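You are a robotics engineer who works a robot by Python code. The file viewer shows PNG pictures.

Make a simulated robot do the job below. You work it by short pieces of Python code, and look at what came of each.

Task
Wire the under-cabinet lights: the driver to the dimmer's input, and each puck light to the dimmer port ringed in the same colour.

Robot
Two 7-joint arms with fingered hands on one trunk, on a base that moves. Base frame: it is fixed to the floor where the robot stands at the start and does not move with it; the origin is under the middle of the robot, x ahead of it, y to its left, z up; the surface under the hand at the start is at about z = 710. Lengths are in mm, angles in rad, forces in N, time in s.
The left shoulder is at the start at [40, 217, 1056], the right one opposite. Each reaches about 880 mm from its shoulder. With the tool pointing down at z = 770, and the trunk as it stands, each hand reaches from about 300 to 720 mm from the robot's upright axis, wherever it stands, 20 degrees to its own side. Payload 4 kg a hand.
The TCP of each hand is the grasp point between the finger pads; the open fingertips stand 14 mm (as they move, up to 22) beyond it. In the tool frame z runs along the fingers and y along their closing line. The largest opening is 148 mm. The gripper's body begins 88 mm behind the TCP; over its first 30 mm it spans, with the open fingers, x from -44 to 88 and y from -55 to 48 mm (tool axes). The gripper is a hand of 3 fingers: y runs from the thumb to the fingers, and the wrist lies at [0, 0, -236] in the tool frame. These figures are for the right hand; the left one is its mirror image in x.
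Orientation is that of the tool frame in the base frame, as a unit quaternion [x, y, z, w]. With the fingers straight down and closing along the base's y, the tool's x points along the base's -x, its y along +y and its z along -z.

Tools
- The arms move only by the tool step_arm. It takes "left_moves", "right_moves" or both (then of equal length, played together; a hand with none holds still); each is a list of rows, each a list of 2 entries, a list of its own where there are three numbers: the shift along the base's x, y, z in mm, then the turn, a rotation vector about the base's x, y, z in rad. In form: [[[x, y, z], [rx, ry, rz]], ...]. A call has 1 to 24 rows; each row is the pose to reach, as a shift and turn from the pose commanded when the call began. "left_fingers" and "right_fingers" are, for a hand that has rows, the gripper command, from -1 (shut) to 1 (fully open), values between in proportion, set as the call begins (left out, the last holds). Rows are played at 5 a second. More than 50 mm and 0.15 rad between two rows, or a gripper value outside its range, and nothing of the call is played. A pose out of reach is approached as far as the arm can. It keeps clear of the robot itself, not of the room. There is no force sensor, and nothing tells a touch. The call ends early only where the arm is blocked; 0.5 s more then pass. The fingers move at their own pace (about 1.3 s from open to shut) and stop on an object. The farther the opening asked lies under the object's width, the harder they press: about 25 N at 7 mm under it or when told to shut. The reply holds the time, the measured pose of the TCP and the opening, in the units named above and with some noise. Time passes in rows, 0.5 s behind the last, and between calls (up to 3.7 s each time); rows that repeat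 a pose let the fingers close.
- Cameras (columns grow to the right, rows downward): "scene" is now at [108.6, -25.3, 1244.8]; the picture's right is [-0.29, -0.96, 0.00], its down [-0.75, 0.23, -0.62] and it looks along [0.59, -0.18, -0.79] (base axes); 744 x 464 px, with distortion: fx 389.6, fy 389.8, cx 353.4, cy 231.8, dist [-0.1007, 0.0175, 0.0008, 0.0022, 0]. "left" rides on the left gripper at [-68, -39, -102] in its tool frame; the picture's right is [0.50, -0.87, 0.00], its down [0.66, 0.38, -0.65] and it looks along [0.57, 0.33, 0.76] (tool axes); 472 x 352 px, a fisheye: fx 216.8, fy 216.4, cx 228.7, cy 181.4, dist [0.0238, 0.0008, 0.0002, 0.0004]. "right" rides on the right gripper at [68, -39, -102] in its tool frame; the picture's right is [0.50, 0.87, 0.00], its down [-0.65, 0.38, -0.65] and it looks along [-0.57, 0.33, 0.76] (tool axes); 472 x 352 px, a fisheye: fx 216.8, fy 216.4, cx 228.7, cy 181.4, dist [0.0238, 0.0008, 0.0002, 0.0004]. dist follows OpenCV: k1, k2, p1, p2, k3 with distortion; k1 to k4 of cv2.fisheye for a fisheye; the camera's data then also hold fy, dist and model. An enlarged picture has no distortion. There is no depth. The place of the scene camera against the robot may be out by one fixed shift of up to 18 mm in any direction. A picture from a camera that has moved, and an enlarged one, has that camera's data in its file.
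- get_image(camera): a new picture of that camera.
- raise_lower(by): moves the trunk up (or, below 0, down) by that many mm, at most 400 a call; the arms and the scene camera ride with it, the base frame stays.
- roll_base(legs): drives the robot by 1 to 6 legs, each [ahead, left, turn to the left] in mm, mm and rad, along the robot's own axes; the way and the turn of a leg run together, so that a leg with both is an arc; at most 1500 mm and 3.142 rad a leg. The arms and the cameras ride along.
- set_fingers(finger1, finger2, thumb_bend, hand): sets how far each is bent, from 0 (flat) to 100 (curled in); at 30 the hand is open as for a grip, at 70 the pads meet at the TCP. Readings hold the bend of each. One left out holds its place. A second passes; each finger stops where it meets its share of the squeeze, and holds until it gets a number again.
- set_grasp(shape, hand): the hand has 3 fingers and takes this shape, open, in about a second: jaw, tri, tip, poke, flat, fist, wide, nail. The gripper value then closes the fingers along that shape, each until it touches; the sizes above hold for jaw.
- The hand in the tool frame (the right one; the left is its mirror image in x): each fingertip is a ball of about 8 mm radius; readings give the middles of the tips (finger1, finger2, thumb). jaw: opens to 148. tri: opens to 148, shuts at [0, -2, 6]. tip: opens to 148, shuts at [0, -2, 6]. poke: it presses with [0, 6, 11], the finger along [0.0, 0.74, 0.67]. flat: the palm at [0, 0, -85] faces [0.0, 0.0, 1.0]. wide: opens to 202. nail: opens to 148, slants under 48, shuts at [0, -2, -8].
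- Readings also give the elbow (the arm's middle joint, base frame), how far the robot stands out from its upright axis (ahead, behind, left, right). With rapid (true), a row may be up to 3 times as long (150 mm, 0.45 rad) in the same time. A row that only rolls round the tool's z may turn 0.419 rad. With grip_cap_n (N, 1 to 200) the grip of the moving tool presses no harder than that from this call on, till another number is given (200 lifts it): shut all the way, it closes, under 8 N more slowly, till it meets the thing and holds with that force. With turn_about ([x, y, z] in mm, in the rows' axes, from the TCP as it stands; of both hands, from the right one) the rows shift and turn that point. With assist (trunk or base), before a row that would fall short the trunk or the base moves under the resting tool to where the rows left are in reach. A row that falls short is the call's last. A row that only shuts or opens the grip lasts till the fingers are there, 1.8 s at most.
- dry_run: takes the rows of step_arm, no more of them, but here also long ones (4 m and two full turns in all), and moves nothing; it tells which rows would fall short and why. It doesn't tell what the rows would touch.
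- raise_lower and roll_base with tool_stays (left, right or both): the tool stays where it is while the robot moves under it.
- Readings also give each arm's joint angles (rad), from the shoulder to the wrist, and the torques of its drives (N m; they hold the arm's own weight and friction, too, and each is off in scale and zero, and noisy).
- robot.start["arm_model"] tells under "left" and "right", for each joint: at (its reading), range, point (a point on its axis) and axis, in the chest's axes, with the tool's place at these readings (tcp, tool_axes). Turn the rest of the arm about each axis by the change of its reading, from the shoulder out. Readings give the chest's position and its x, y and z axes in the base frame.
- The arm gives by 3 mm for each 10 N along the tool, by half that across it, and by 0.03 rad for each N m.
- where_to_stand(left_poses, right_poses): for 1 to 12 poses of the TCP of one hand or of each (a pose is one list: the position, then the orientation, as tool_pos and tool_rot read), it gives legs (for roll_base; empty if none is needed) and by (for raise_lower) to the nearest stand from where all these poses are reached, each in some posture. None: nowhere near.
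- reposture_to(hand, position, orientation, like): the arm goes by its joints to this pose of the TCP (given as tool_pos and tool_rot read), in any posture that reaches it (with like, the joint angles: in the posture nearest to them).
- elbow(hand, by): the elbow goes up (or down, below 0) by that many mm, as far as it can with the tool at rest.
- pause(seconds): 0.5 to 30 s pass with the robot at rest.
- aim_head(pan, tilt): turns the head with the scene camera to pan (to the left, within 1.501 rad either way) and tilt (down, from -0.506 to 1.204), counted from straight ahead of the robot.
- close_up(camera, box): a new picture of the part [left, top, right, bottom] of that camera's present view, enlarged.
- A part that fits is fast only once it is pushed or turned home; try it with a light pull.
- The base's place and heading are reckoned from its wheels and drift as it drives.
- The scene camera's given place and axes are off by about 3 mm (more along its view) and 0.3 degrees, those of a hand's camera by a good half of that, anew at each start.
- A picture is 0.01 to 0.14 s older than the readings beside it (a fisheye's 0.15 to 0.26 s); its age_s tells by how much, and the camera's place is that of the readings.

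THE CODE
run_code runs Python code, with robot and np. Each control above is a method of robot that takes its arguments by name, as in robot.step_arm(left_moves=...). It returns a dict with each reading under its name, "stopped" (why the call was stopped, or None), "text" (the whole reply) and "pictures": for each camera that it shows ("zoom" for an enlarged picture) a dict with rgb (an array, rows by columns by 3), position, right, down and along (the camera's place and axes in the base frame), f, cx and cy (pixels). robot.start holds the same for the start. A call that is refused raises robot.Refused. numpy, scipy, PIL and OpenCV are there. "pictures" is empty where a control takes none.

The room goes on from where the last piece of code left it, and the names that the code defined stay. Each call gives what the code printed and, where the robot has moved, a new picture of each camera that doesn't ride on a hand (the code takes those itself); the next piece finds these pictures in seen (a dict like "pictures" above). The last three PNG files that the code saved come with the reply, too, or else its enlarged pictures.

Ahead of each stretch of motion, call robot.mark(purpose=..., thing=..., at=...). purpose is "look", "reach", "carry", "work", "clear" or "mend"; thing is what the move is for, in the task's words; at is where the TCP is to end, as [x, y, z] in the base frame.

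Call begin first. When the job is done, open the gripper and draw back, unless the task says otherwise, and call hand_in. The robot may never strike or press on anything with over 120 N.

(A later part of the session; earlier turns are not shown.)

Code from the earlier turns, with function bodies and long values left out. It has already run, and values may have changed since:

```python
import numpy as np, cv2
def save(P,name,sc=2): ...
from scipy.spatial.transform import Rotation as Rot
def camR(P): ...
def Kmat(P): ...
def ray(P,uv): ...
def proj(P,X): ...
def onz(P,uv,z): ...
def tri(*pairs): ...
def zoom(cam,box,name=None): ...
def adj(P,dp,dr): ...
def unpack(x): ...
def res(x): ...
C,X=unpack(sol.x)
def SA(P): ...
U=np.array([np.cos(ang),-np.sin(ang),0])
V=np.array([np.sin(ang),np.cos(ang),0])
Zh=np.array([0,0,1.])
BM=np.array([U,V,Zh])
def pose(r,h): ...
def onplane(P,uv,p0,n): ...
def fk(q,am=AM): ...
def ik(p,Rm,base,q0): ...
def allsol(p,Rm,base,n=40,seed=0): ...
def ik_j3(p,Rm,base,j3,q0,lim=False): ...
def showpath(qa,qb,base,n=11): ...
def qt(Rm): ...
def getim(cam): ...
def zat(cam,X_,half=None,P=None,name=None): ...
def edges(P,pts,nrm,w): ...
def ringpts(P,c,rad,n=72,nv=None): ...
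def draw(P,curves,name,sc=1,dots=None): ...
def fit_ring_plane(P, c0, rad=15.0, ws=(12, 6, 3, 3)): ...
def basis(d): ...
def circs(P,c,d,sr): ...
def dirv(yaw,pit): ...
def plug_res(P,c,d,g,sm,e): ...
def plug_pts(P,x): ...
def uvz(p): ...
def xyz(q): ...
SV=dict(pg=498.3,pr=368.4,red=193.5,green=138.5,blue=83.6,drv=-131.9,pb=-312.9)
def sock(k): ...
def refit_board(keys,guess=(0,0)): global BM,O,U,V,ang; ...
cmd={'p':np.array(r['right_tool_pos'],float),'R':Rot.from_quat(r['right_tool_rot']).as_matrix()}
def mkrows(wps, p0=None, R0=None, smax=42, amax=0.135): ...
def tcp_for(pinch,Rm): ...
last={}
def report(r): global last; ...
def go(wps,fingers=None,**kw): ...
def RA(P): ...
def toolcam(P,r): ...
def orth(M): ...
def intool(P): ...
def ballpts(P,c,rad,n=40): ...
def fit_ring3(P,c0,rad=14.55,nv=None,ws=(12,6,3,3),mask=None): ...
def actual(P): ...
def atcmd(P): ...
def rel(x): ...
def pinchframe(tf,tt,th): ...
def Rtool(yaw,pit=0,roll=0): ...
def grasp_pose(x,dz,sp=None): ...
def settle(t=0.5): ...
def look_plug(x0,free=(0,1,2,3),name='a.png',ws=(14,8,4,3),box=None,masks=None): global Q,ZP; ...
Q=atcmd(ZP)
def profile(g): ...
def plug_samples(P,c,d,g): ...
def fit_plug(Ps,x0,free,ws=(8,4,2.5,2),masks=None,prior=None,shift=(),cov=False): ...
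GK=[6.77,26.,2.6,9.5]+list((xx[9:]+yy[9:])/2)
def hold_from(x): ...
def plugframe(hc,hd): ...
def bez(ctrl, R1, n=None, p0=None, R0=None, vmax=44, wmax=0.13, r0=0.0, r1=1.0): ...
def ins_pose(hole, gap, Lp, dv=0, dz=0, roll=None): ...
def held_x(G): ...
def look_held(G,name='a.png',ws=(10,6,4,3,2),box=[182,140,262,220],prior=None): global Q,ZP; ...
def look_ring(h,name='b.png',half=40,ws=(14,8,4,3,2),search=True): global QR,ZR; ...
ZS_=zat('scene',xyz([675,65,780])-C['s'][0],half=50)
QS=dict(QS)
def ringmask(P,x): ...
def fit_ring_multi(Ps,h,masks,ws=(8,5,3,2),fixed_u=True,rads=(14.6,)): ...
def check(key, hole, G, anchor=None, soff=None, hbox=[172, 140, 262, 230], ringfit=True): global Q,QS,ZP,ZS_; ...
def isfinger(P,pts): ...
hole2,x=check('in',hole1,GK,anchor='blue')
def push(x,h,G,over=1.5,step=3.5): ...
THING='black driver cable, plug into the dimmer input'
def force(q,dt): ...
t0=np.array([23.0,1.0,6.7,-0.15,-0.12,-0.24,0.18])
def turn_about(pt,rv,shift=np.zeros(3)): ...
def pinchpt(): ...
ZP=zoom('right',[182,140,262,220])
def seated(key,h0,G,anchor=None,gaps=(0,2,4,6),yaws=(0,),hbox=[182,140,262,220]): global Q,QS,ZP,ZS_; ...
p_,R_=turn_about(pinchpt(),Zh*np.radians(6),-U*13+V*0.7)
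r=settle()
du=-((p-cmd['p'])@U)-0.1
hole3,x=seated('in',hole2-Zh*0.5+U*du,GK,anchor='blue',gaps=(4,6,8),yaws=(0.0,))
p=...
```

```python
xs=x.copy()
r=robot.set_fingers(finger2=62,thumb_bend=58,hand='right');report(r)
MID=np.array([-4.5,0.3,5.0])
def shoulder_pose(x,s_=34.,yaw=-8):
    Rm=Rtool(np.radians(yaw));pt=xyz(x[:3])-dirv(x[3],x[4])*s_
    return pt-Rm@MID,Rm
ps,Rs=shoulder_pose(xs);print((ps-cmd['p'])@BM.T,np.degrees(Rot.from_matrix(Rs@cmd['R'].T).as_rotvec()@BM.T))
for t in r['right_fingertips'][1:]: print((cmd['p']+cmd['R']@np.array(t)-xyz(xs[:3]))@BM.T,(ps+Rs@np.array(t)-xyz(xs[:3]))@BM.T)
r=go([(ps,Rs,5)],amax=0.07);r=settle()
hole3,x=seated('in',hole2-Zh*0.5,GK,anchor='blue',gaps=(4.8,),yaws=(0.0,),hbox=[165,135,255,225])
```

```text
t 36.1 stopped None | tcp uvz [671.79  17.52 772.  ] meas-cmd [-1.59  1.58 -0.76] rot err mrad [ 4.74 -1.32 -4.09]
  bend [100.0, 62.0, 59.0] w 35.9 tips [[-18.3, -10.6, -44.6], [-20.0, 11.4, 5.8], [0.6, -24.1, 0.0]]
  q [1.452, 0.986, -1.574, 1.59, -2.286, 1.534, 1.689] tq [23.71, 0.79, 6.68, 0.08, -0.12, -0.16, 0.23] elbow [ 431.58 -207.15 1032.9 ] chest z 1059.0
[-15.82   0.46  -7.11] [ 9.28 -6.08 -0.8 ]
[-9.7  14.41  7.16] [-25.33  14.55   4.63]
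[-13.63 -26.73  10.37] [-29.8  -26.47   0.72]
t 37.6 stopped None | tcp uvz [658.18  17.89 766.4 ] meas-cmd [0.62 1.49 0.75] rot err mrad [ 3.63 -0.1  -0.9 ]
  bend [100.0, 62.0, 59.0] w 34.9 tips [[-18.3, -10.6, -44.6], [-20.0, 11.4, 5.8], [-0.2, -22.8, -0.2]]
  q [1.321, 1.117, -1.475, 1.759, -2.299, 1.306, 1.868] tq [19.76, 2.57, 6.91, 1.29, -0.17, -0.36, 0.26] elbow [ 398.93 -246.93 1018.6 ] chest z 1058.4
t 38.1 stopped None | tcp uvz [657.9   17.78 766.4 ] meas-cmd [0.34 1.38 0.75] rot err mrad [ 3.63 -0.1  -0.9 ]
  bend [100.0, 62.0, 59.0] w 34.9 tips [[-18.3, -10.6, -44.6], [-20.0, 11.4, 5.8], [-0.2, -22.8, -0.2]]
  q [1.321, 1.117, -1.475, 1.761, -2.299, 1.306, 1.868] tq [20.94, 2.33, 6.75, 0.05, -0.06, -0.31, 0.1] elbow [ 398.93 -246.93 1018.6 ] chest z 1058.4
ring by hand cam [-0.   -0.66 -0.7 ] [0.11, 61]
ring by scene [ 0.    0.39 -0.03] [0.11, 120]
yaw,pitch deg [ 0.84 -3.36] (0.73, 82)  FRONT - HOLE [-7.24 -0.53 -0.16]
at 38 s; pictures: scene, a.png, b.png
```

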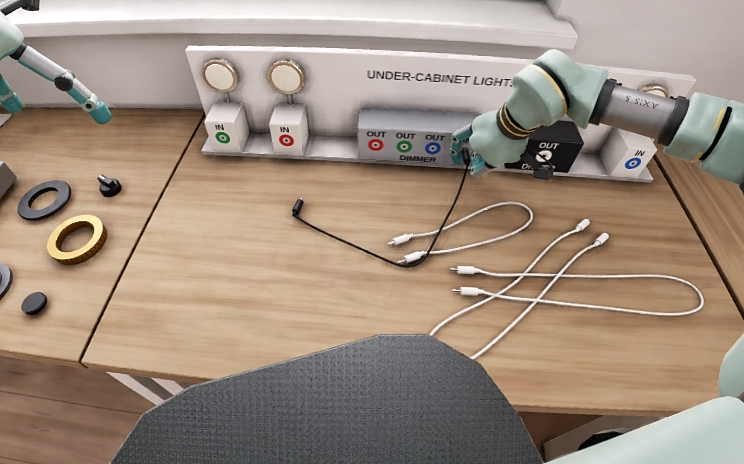

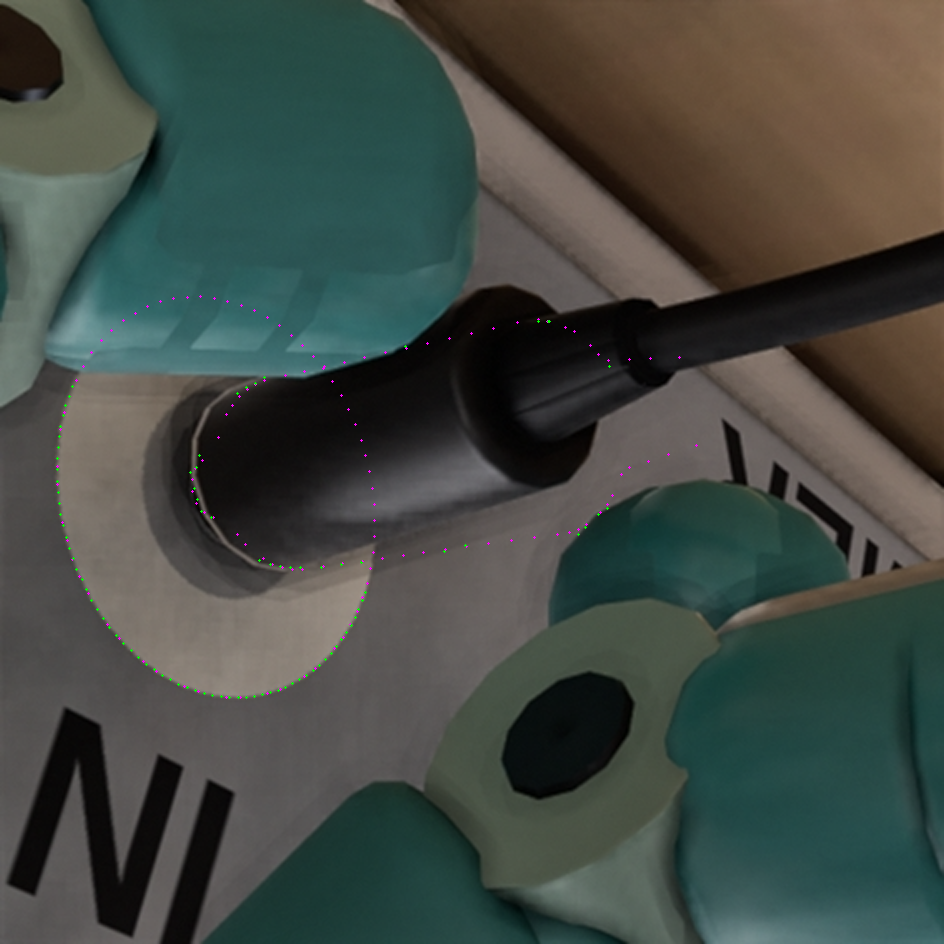

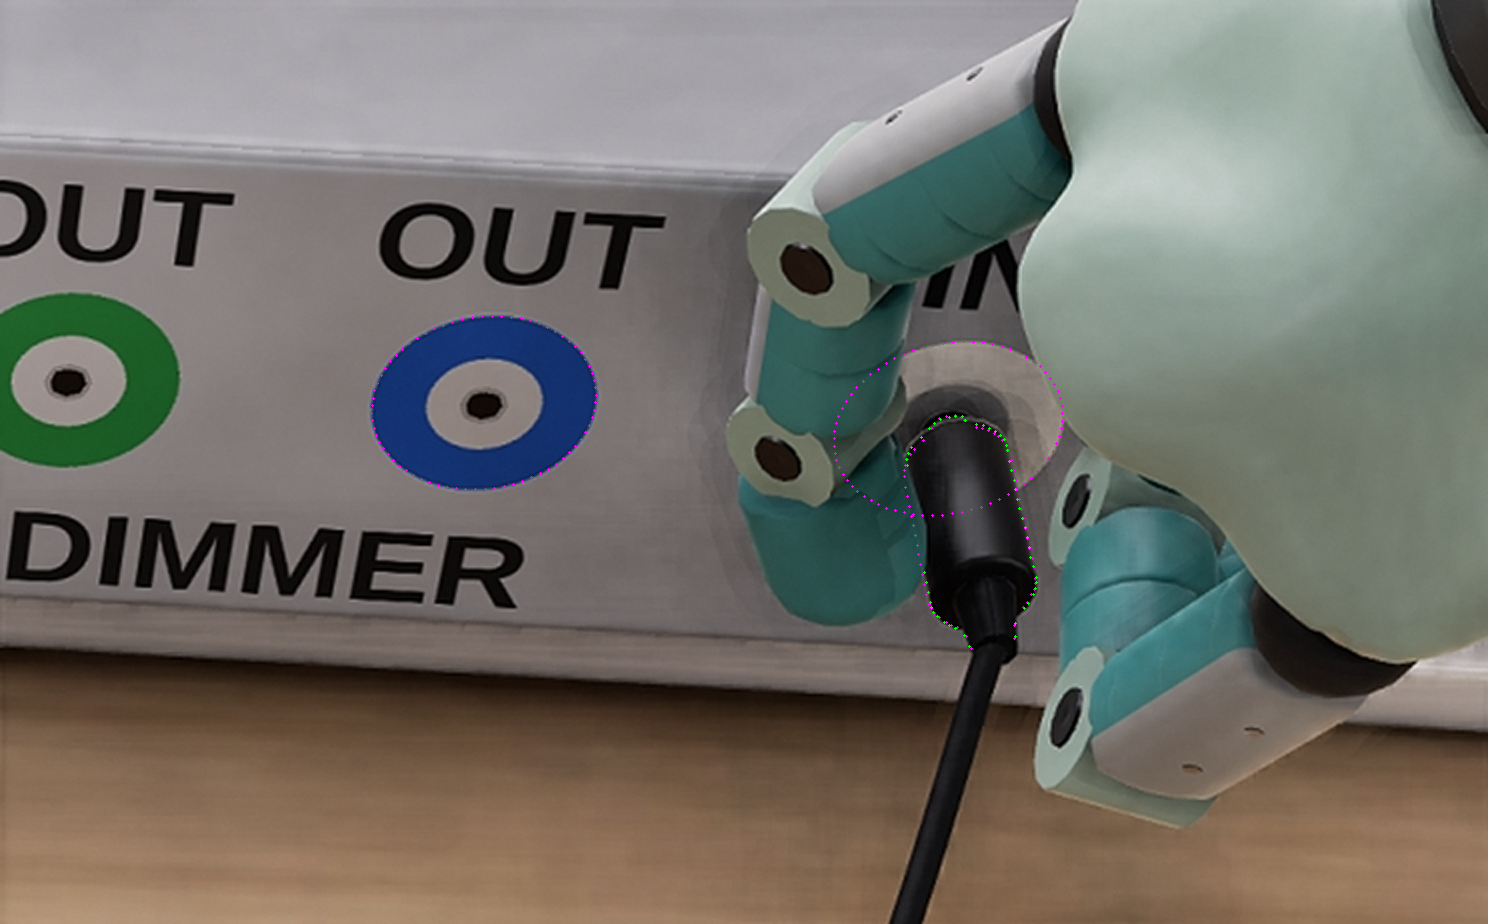

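```python
x0=np.r_[uvz(hole3-U*4.8)+[0,-0.4,-0.4],0.05,0.02,GK]
x,*e=fit_plug([Q,QS],x0,[0,1,2,3,4],ws=(8,5,3,2,2));print(np.degrees(x[3:5]),e,(xyz(x[:3])-hole3)@BM.T)
draw(ZP,[plug_pts(Q,x)],'a.png',2,dots=fit_plug.edges[:1]);
def inplug(p,x):
    d=dirv(*x[3:5]);l=np.cross(Zh,d);l/=np.linalg.norm(l);return (cmd['p']+cmd['R']@np.array(p)-xyz(x[:3]))@np.array([d,l,np.cross(d,l)]).T
for nm,t in [('f2',last['right_fingertips'][1]),('th',last['right_fingertips'][2]),('f2 67',(-10.3,7.1,7.0)),('th65',(0,-11.7,-1)),('mid',MID)]: print(nm,inplug(t,x))
```

```text
[3.51 1.82] [0.37, 107] [-4.88 -0.43 -0.65]
f2 [-23.39  17.32   4.91]
th [-30.32 -21.92   1.75]
f2 67 [-29.88  10.4    0.01]
th65 [-34.76 -11.78   2.85]
mid [-33.16   1.86  -0.57]
at 38 s; pictures: a.png
```

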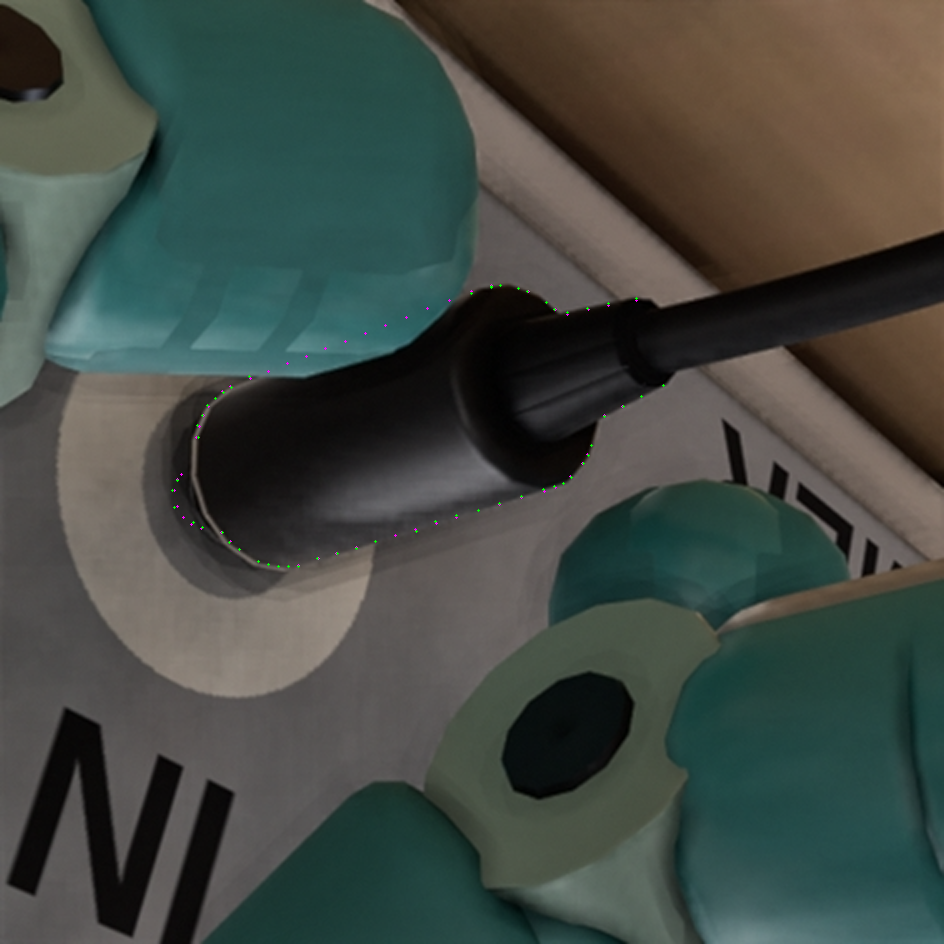

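```python
def frc(r): return force(r['right_joint angles'],np.array(r['right_joint torques'])-t0)[0]
t0=np.array([20.6,2.4,6.8,0.4,-0.1,-0.33,0.17])
r=robot.set_fingers(finger2=70,thumb_bend=70,hand='right');report(r);print(frc(r))
ZP=zoom('right',[165,135,255,225]);save(ZP,'c.png')
robot.mark(purpose='work',thing=THING,at=[float(v) for v in cmd['p']+U*10])
r=go([(cmd['p']+U*10,cmd['R'],2.5)]);r=settle();print(frc(r))
ZP=zoom('right',[175,135,265,225]);save(ZP,'a.png')
Zm=zat('scene',sock('in')-U*10-C['s'][0],half=30);save(Zm,'b.png')
```

```text
t 39.4 stopped None | tcp uvz [658.27  17.93 766.4 ] meas-cmd [0.71 1.53 0.75] rot err mrad [ 3.63 -0.1  -0.9 ]
  bend [100.0, 66.0, 70.0] w 35.7 tips [[-18.3, -10.6, -44.6], [-9.6, 8.7, 7.0], [-0.6, -5.3, 1.9]]
  q [1.321, 1.117, -1.475, 1.761, -2.299, 1.306, 1.868] tq [20.35, 2.17, 6.48, 0.97, -0.03, 0.09, 0.22] elbow [ 398.93 -246.93 1018.6 ] chest z 1058.4
[-1.68 -1.26  0.42]
t 40.8 stopped None | tcp uvz [662.39  18.39 762.8 ] meas-cmd [-5.17  1.99 -2.85] rot err mrad [ 2.84 10.62  2.01]
  bend [100.0, 69.0, 70.0] w 35.1 tips [[-18.3, -10.6, -44.6], [-6.9, 7.6, 6.4], [-0.8, -5.7, 0.4]]
  q [1.321, 1.101, -1.473, 1.721, -2.276, 1.306, 1.838] tq [24.83, 2.23, 8.48, -2.17, -1.4, -2.05, 0.21] elbow [ 400.58 -241.1  1011.7 ] chest z 1058.7
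t 41.3 stopped None | tcp uvz [662.48  18.43 762.7 ] meas-cmd [-5.08  2.03 -2.95] rot err mrad [ 2.84 10.62  2.01]
  bend [100.0, 69.0, 70.0] w 35.1 tips [[-18.3, -10.6, -44.6], [-6.9, 7.6, 6.4], [-0.8, -5.7, 0.4]]
  q [1.321, 1.101, -1.473, 1.721, -2.278, 1.306, 1.838] tq [25.67, 2.27, 8.59, -1.94, -1.4, -2.13, 0.2] elbow [ 400.58 -241.1  1011.7 ] chest z 1058.7
[9.53 2.75 0.47]
at 41 s; pictures: scene, c.png, a.png, b.png
```

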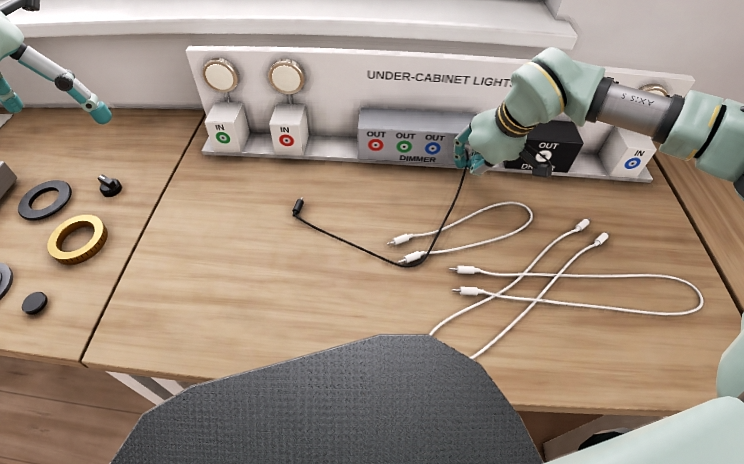

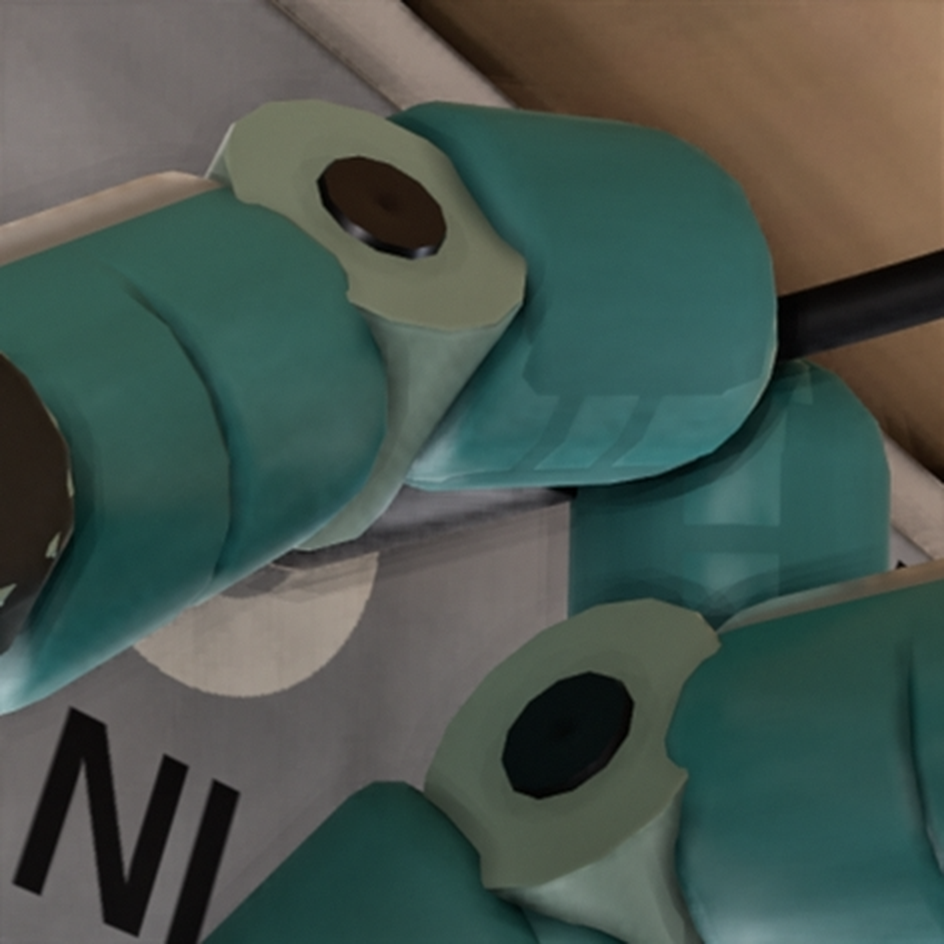

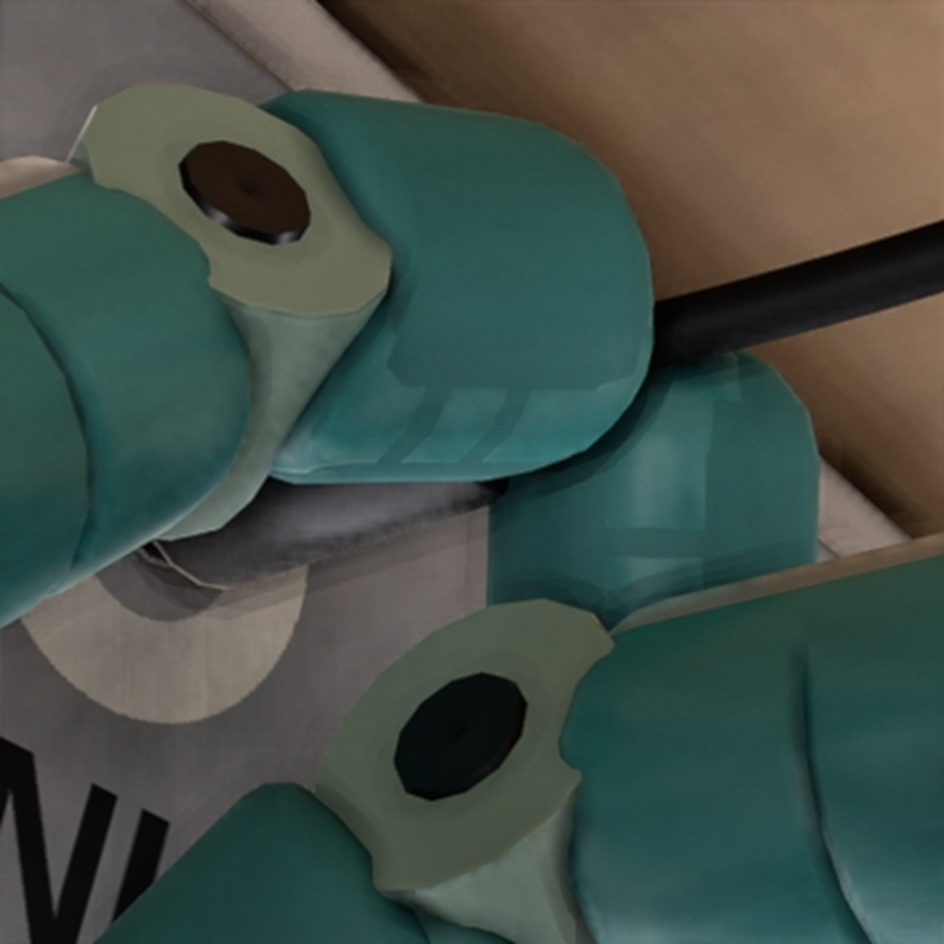

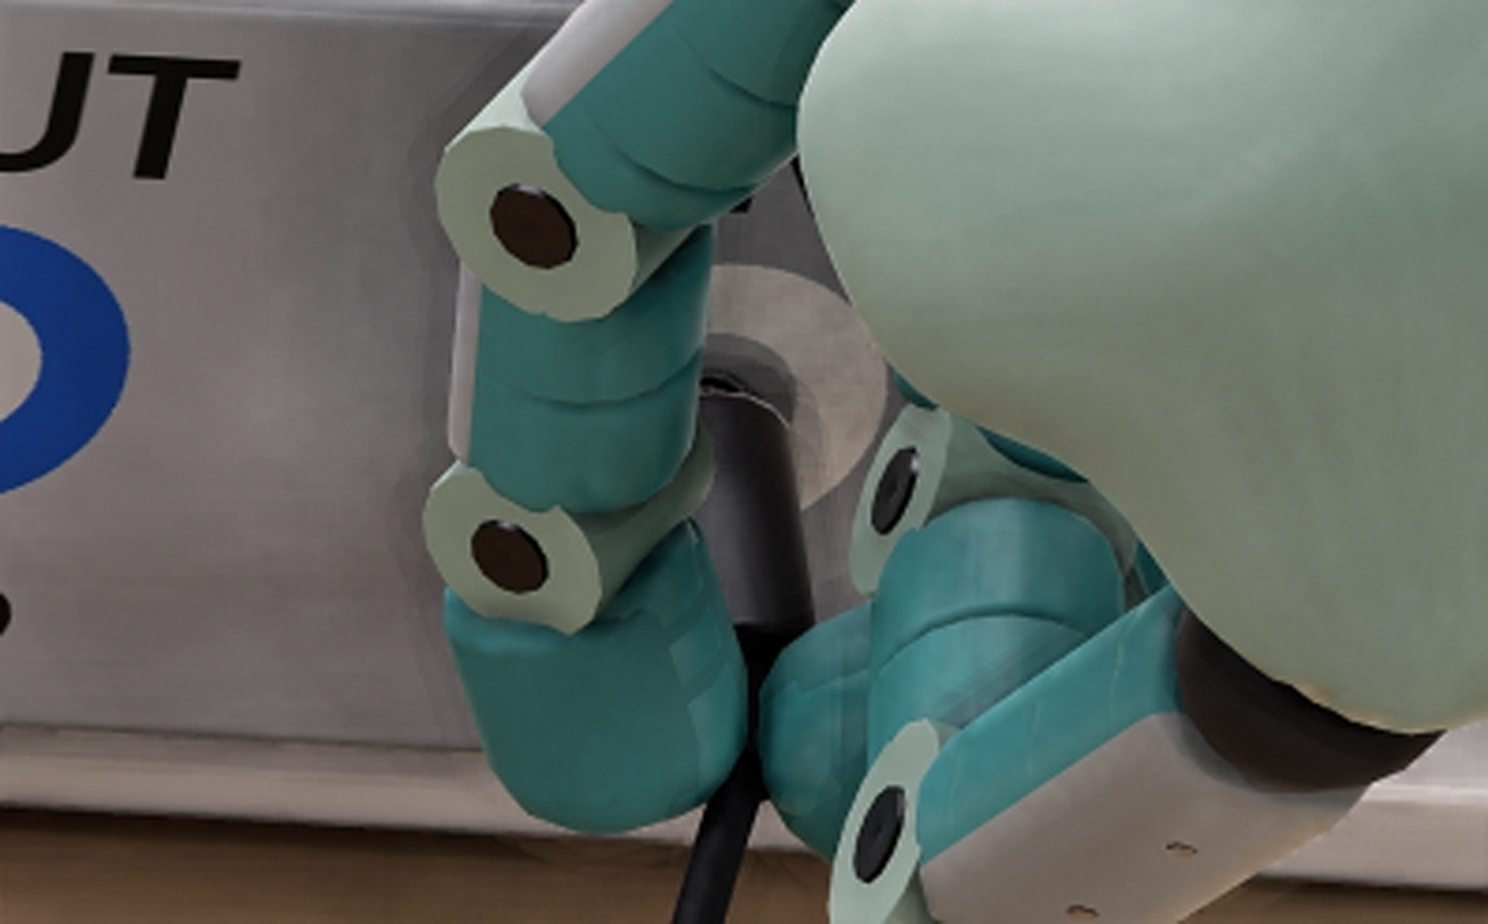

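```python
h0=hole3+U*5.4-V*0.6+Zh*3.6
ZP=zoom('right',[175,135,265,225]);Q=atcmd(ZP)
h,*e=fit_ring_multi([Q],h0,[ringmask(Q,np.r_[uvz(h0-U*5),0,0,GK])],ws=(16,10,5,3,2));print((h-h0)@BM.T,e)
ZS_=zat('scene',sock('in')+V*30-U*12-C['s'][0],half=50);QS=SA(ZS_);QS['position']=QS['position']+h-sock('in')-V*0.36
for pit in (0.03,0.1):
    x,*e=fit_plug([Q,QS],np.r_[uvz(h-U*4.9)+[0,0,-0.6],0.02,pit,GK],[0,1,2,3,4],ws=(8,5,3,2,2));print(np.degrees(x[3:5]),e,(xyz(x[:3])-h)@BM.T)
draw(ZP,[plug_pts(Q,x)],'a.png',2,dots=fit_plug.edges[:1]);draw(ZS_,[plug_pts(QS,x),ringpts(QS,h,14.6)[0]],'b.png',2,dots=fit_plug.edges[1:])
for nm,t in [('f2',last['right_fingertips'][1]),('th',last['right_fingertips'][2])]: print(nm,inplug(t,x),(cmd['p']+cmd['R']@np.array(t)-h)@BM.T)
```

```text
[-0.    1.3  -1.57] [0.06, 40]
[-0.39 -1.09] [0.34, 36] [-4.54 -0.05 -1.23]
[2.13 6.22] [0.42, 38] [-4.22  0.1  -0.85]
f2 [-29.74   7.49  -0.36] [-34.     6.49  -4.43]
th [-31.68  -7.93   2.56] [-35.67  -9.01  -1.74]
at 41 s; pictures: a.png, b.png
```

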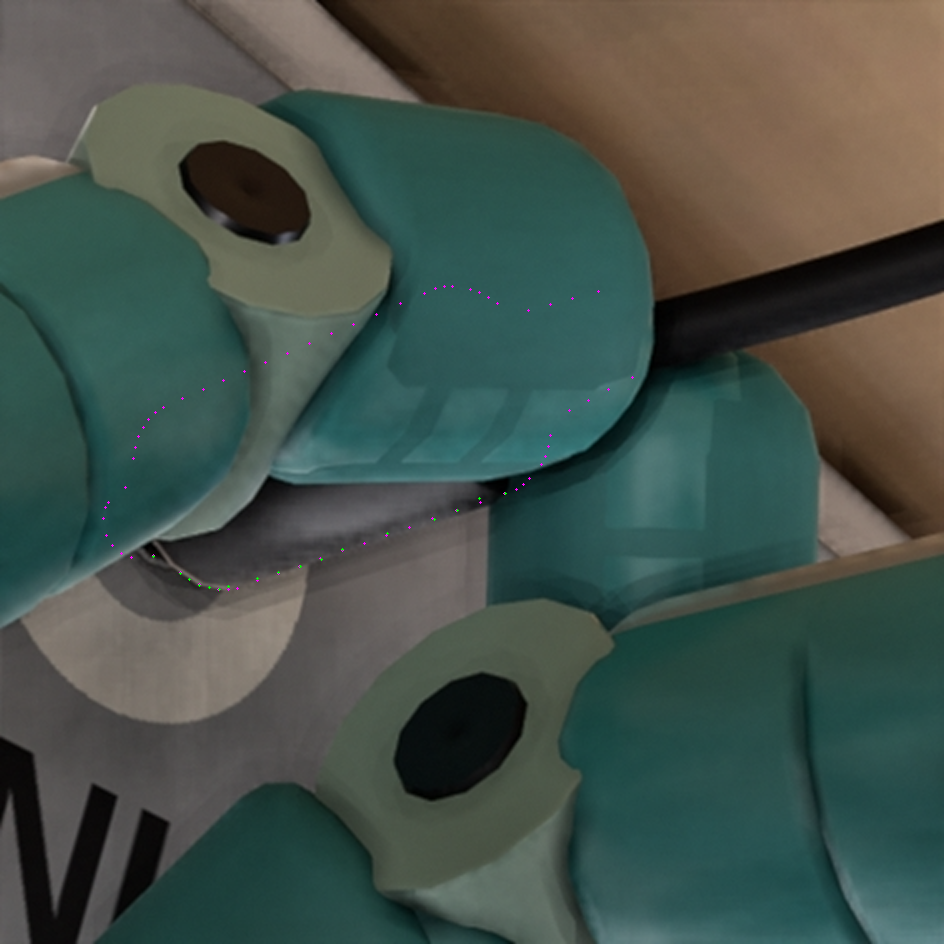

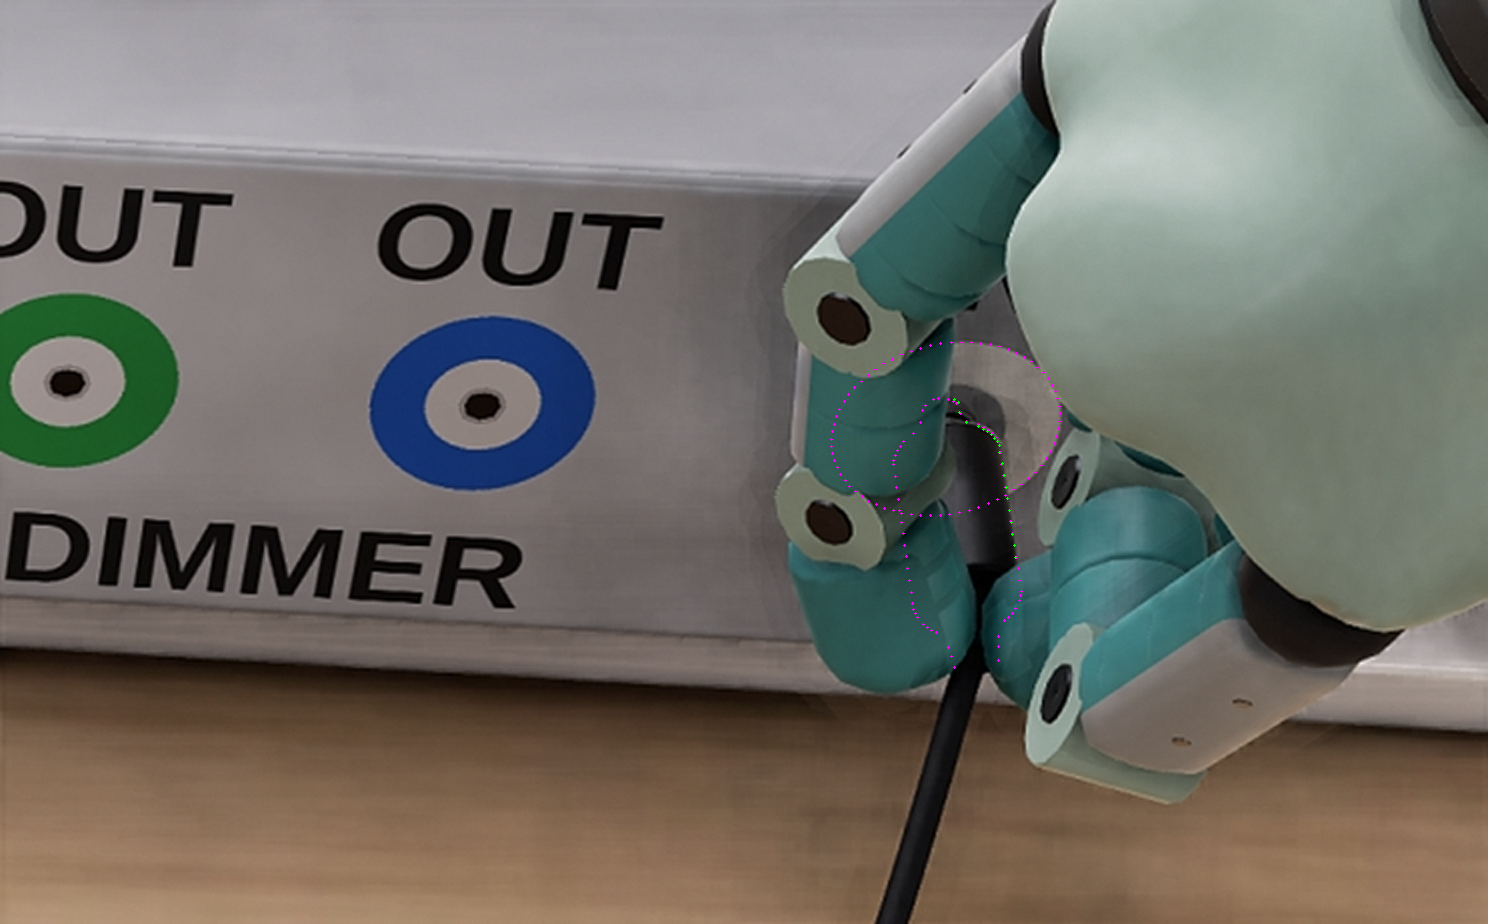

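```python
r=go([(cmd['p']+Zh*3+U*0.5,cmd['R'],2),(cmd['p']+Zh*4+U*3.5,cmd['R'],2)]);r=settle();print(frc(r))
ZP=zoom('right',[175,135,265,225]);save(ZP,'a.png')
Zm=zat('scene',sock('in')-U*10-C['s'][0],half=30);save(Zm,'b.png')
```

```text
t 42.4 stopped None | tcp uvz [665.08  18.93 765.5 ] meas-cmd [-5.98  2.53 -4.15] rot err mrad [ 0.45 12.2  -0.36]
  bend [100.0, 69.0, 70.0] w 35.1 tips [[-18.3, -10.6, -44.6], [-5.6, 8.7, 6.4], [-0.8, -5.7, 0.4]]
  q [1.328, 1.096, -1.471, 1.71, -2.269, 1.314, 1.826] tq [27.69, 1.7, 9.55, -2.59, -1.63, -2.48, 0.19] elbow [ 403.52 -241.44 1016.  ] chest z 1058.7
t 43.2 stopped None | tcp uvz [665.32  19.68 766.5 ] meas-cmd [-5.73  3.27 -3.15] rot err mrad [ 2.17  8.24 -0.39]
  bend [100.0, 69.0, 70.0] w 35.2 tips [[-18.3, -10.6, -44.6], [-6.5, 8.0, 6.9], [-0.8, -5.7, 0.4]]
  q [1.328, 1.096, -1.471, 1.707, -2.271, 1.312, 1.826] tq [25.51, 2.87, 8.89, -1.74, -1.36, -2.05, 0.14] elbow [ 405.09 -239.19 1018.  ] chest z 1058.7
[8.64 2.08 1.78]
at 43 s; pictures: scene, a.png, b.png
```

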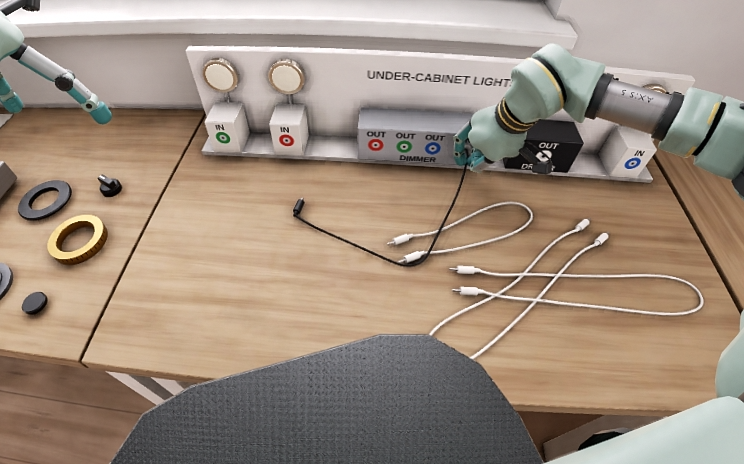

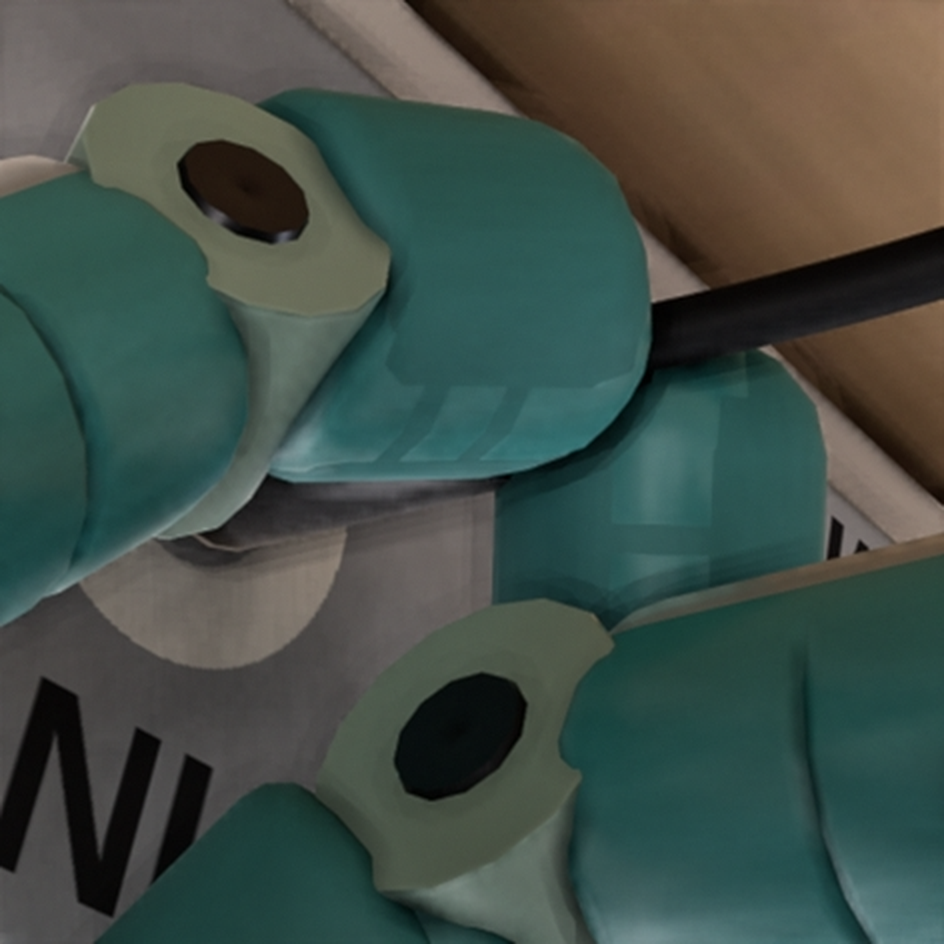

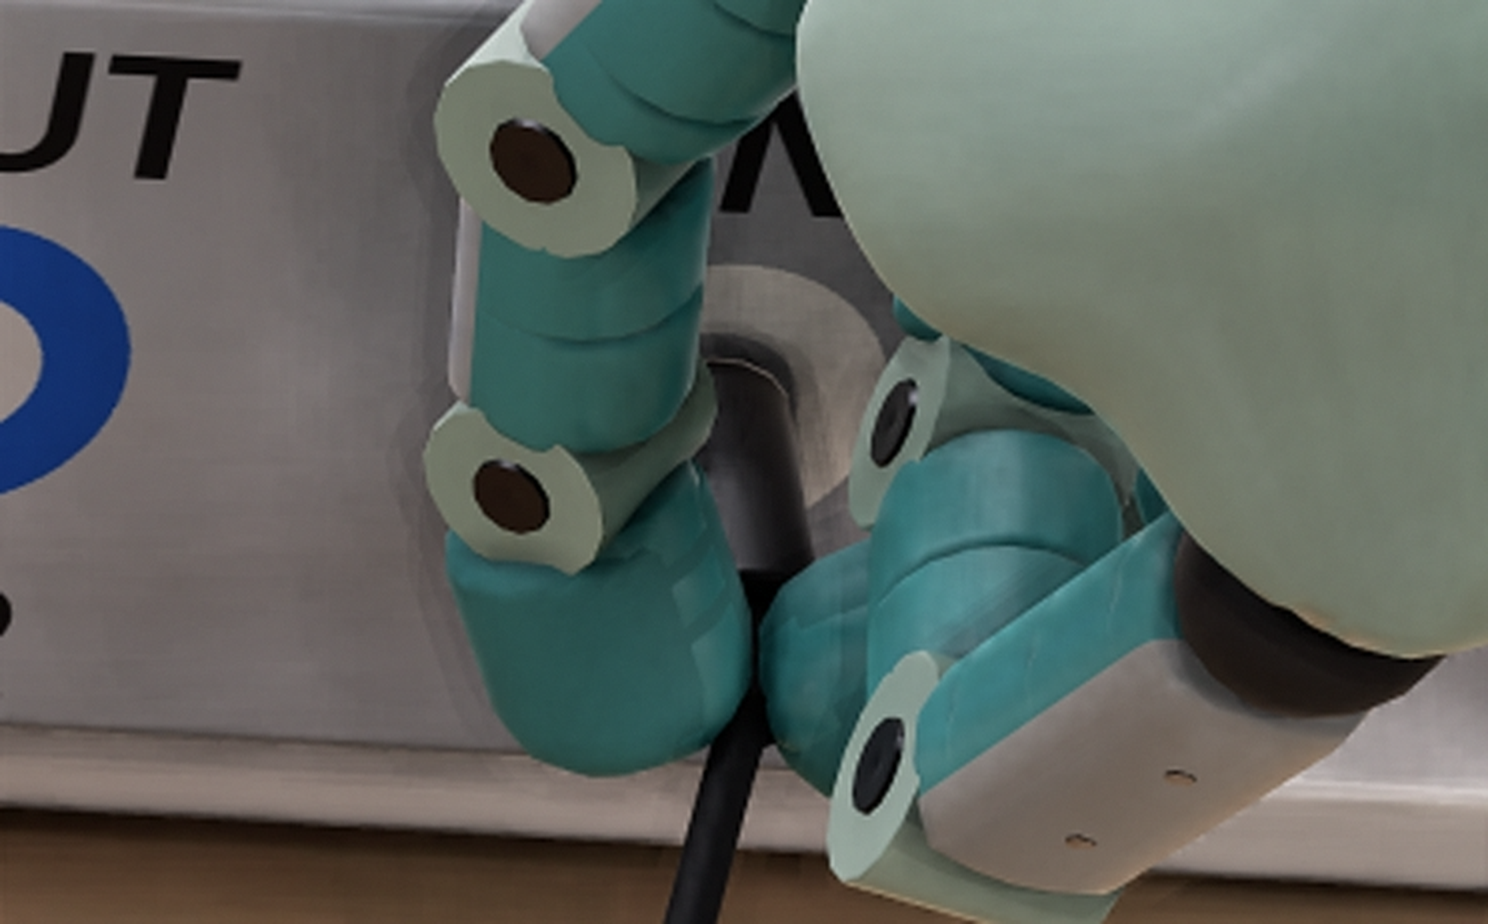

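```python
r=go([(cmd['p']+Zh*1.0+U*5.5-V*0.3,cmd['R'],2)]);r=settle();print(frc(r))
ZP=zoom('right',[175,135,265,225]);save(ZP,'a.png')
Zm=zat('scene',sock('in')-U*10-C['s'][0],half=30);save(Zm,'b.png')
```

```text
t 44.1 stopped None | tcp uvz [668.52  18.15 766.8 ] meas-cmd [-8.04  2.05 -3.85] rot err mrad [ 3.32 13.36  4.37]
  bend [100.0, 69.0, 70.0] w 35.1 tips [[-18.3, -10.6, -44.6], [-5.7, 9.1, 6.3], [-0.8, -5.7, 0.4]]
  q [1.332, 1.091, -1.47, 1.689, -2.258, 1.314, 1.806] tq [28.95, 2.68, 9.93, -2.84, -1.93, -2.83, 0.16] elbow [ 405.19 -241.84 1016.4 ] chest z 1058.7
t 44.6 stopped None | tcp uvz [668.65  18.1  766.8 ] meas-cmd [-7.91  2.   -3.85] rot err mrad [ 1.12 14.58  2.04]
  bend [100.0, 69.0, 70.0] w 35.1 tips [[-18.3, -10.6, -44.6], [-5.7, 9.1, 6.3], [-0.8, -5.7, 0.4]]
  q [1.332, 1.089, -1.47, 1.688, -2.258, 1.314, 1.805] tq [28.36, 2.36, 9.74, -3.0, -2.09, -3.03, 0.19] elbow [ 406.43 -238.22 1013.4 ] chest z 1058.9
[14.05  3.52  1.74]
at 45 s; pictures: scene, a.png, b.png
```

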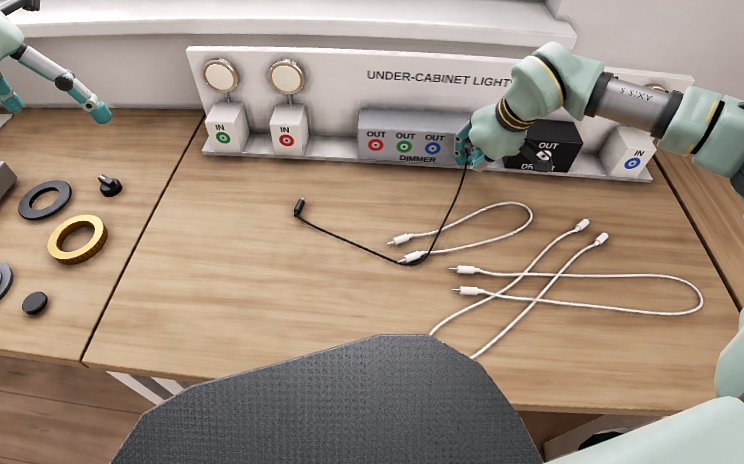

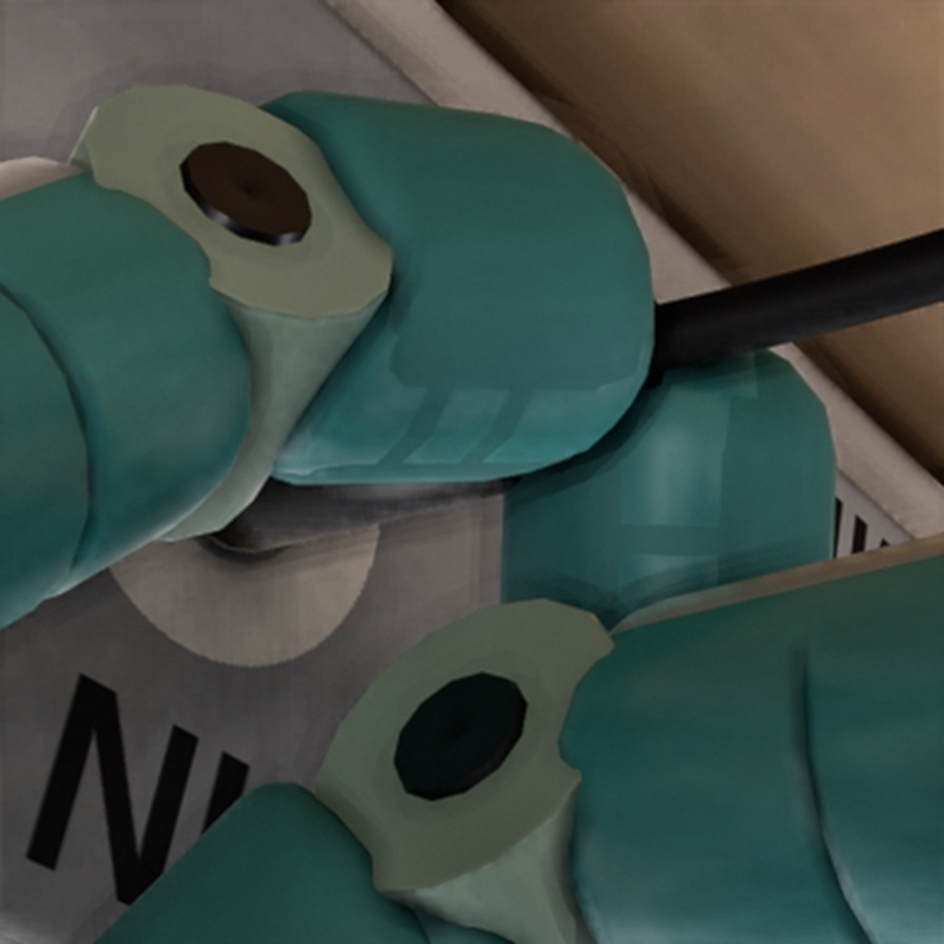

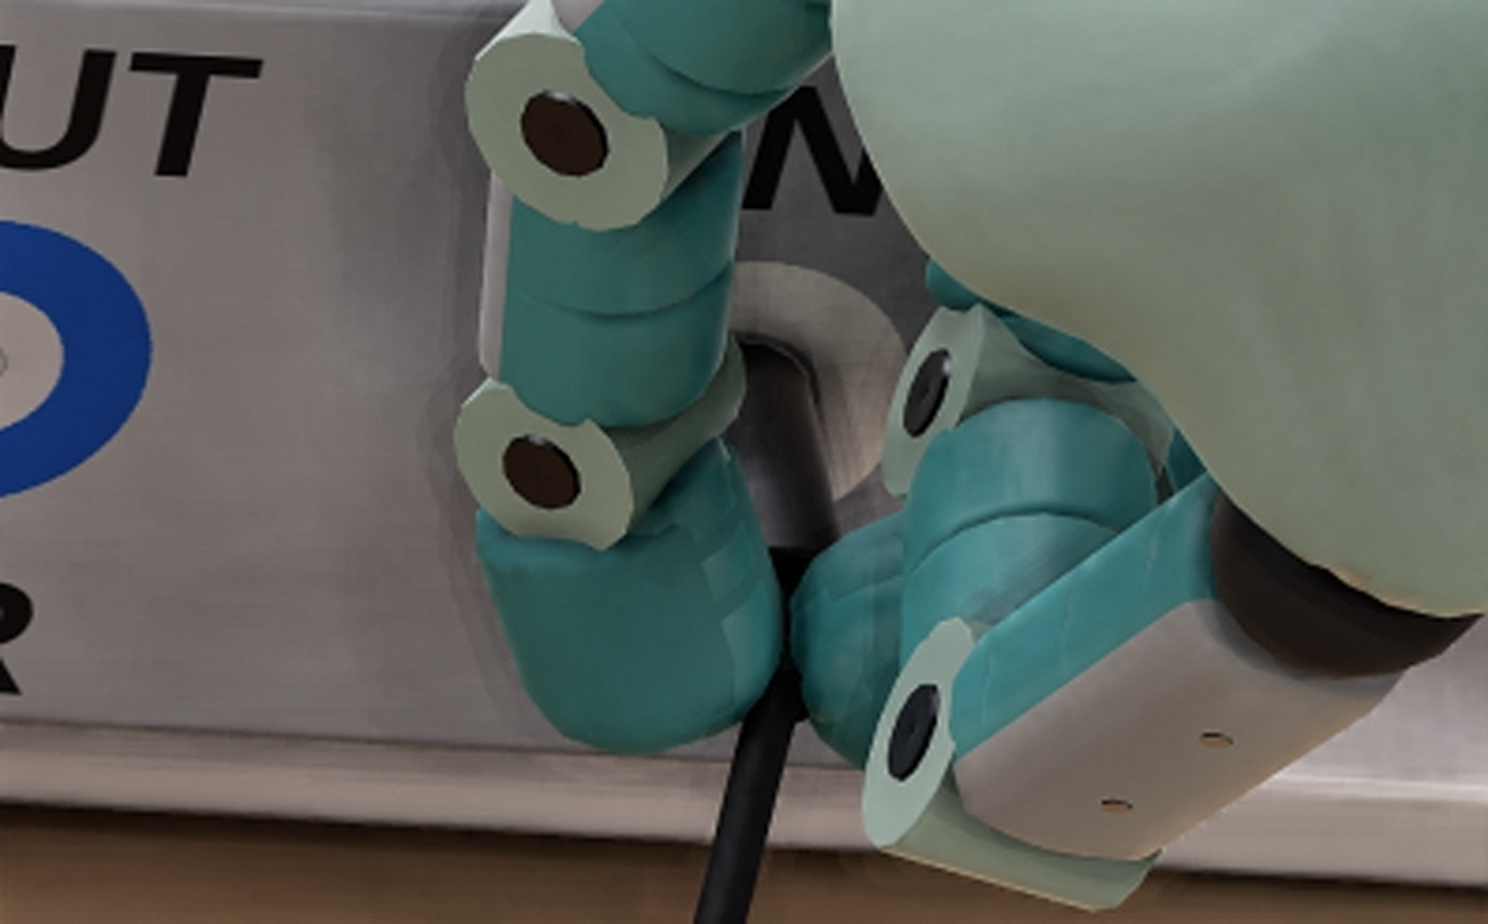

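```python
robot.mark(purpose='clear',thing=THING,at=[float(v) for v in cmd['p']-U*11-Zh*4])
r=go([(cmd['p']-U*11-Zh*4,cmd['R'],6)])
r=robot.set_fingers(finger2=61,thumb_bend=57,hand='right');report(r);print(frc(r))
h0=hole2-Zh*1.0-V*0.5
ZP=zoom('right',[170,135,260,225]);Q=atcmd(ZP)
h,*e=fit_ring_multi([Q],h0,[ringmask(Q,np.r_[uvz(h0),0,0,GK])],ws=(16,10,5,3,2));print((h-h0)@BM.T,e)
ZS_=zat('scene',sock('in')+V*30-U*12-C['s'][0],half=50);QS=SA(ZS_);QS['position']=QS['position']+h-sock('in')-V*0.36
x,*e=fit_plug([Q,QS],np.r_[uvz(h-U*0.3),0.0,0,GK],[0,1,2,3,4],ws=(8,5,3,2,2));print(np.degrees(x[3:5]),e,(xyz(x[:3])-h)@BM.T)
draw(ZP,[plug_pts(Q,x)],'a.png',2,dots=fit_plug.edges[:1]);draw(ZS_,[plug_pts(QS,x),ringpts(QS,h,14.6)[0]],'b.png',2,dots=fit_plug.edges[1:]);
```

```text
t 45.5 stopped None | tcp uvz [665.51  19.21 765.9 ] meas-cmd [-0.05  3.11 -0.75] rot err mrad [ 1.47 -1.06  0.65]
  bend [100.0, 69.0, 69.0] w 35.3 tips [[-18.3, -10.6, -44.6], [-6.9, 7.2, 6.3], [0.0, -7.5, 2.5]]
  q [1.321, 1.103, -1.466, 1.726, -2.288, 1.306, 1.843] tq [18.89, 2.81, 5.94, 1.47, 0.04, 0.29, 0.23] elbow [ 404.11 -243.46 1013.7 ] chest z 1059.7
t 46.6 stopped None | tcp uvz [663.58  18.12 764.7 ] meas-cmd [-1.98  2.01 -1.95] rot err mrad [ 3.27 -0.29  1.06]
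  bend [100.0, 60.0, 58.0] w 37.0 tips [[-18.3, -10.6, -44.6], [-21.6, 12.9, 6.4], [-0.3, -26.4, 0.1]]
  q [1.319, 1.105, -1.466, 1.728, -2.288, 1.306, 1.843] tq [21.93, 2.17, 6.34, 1.21, -0.07, -0.26, 0.19] elbow [ 403.37 -243.22 1017.5 ] chest z 1060.4
[-0.67 -0.04  0.55]
[ 0.   -0.55  1.06] [0.15, 74]
[3.03 0.24] [0.62, 122] [-0.12  0.39 -0.32]
at 47 s; pictures: scene, a.png, b.png
```

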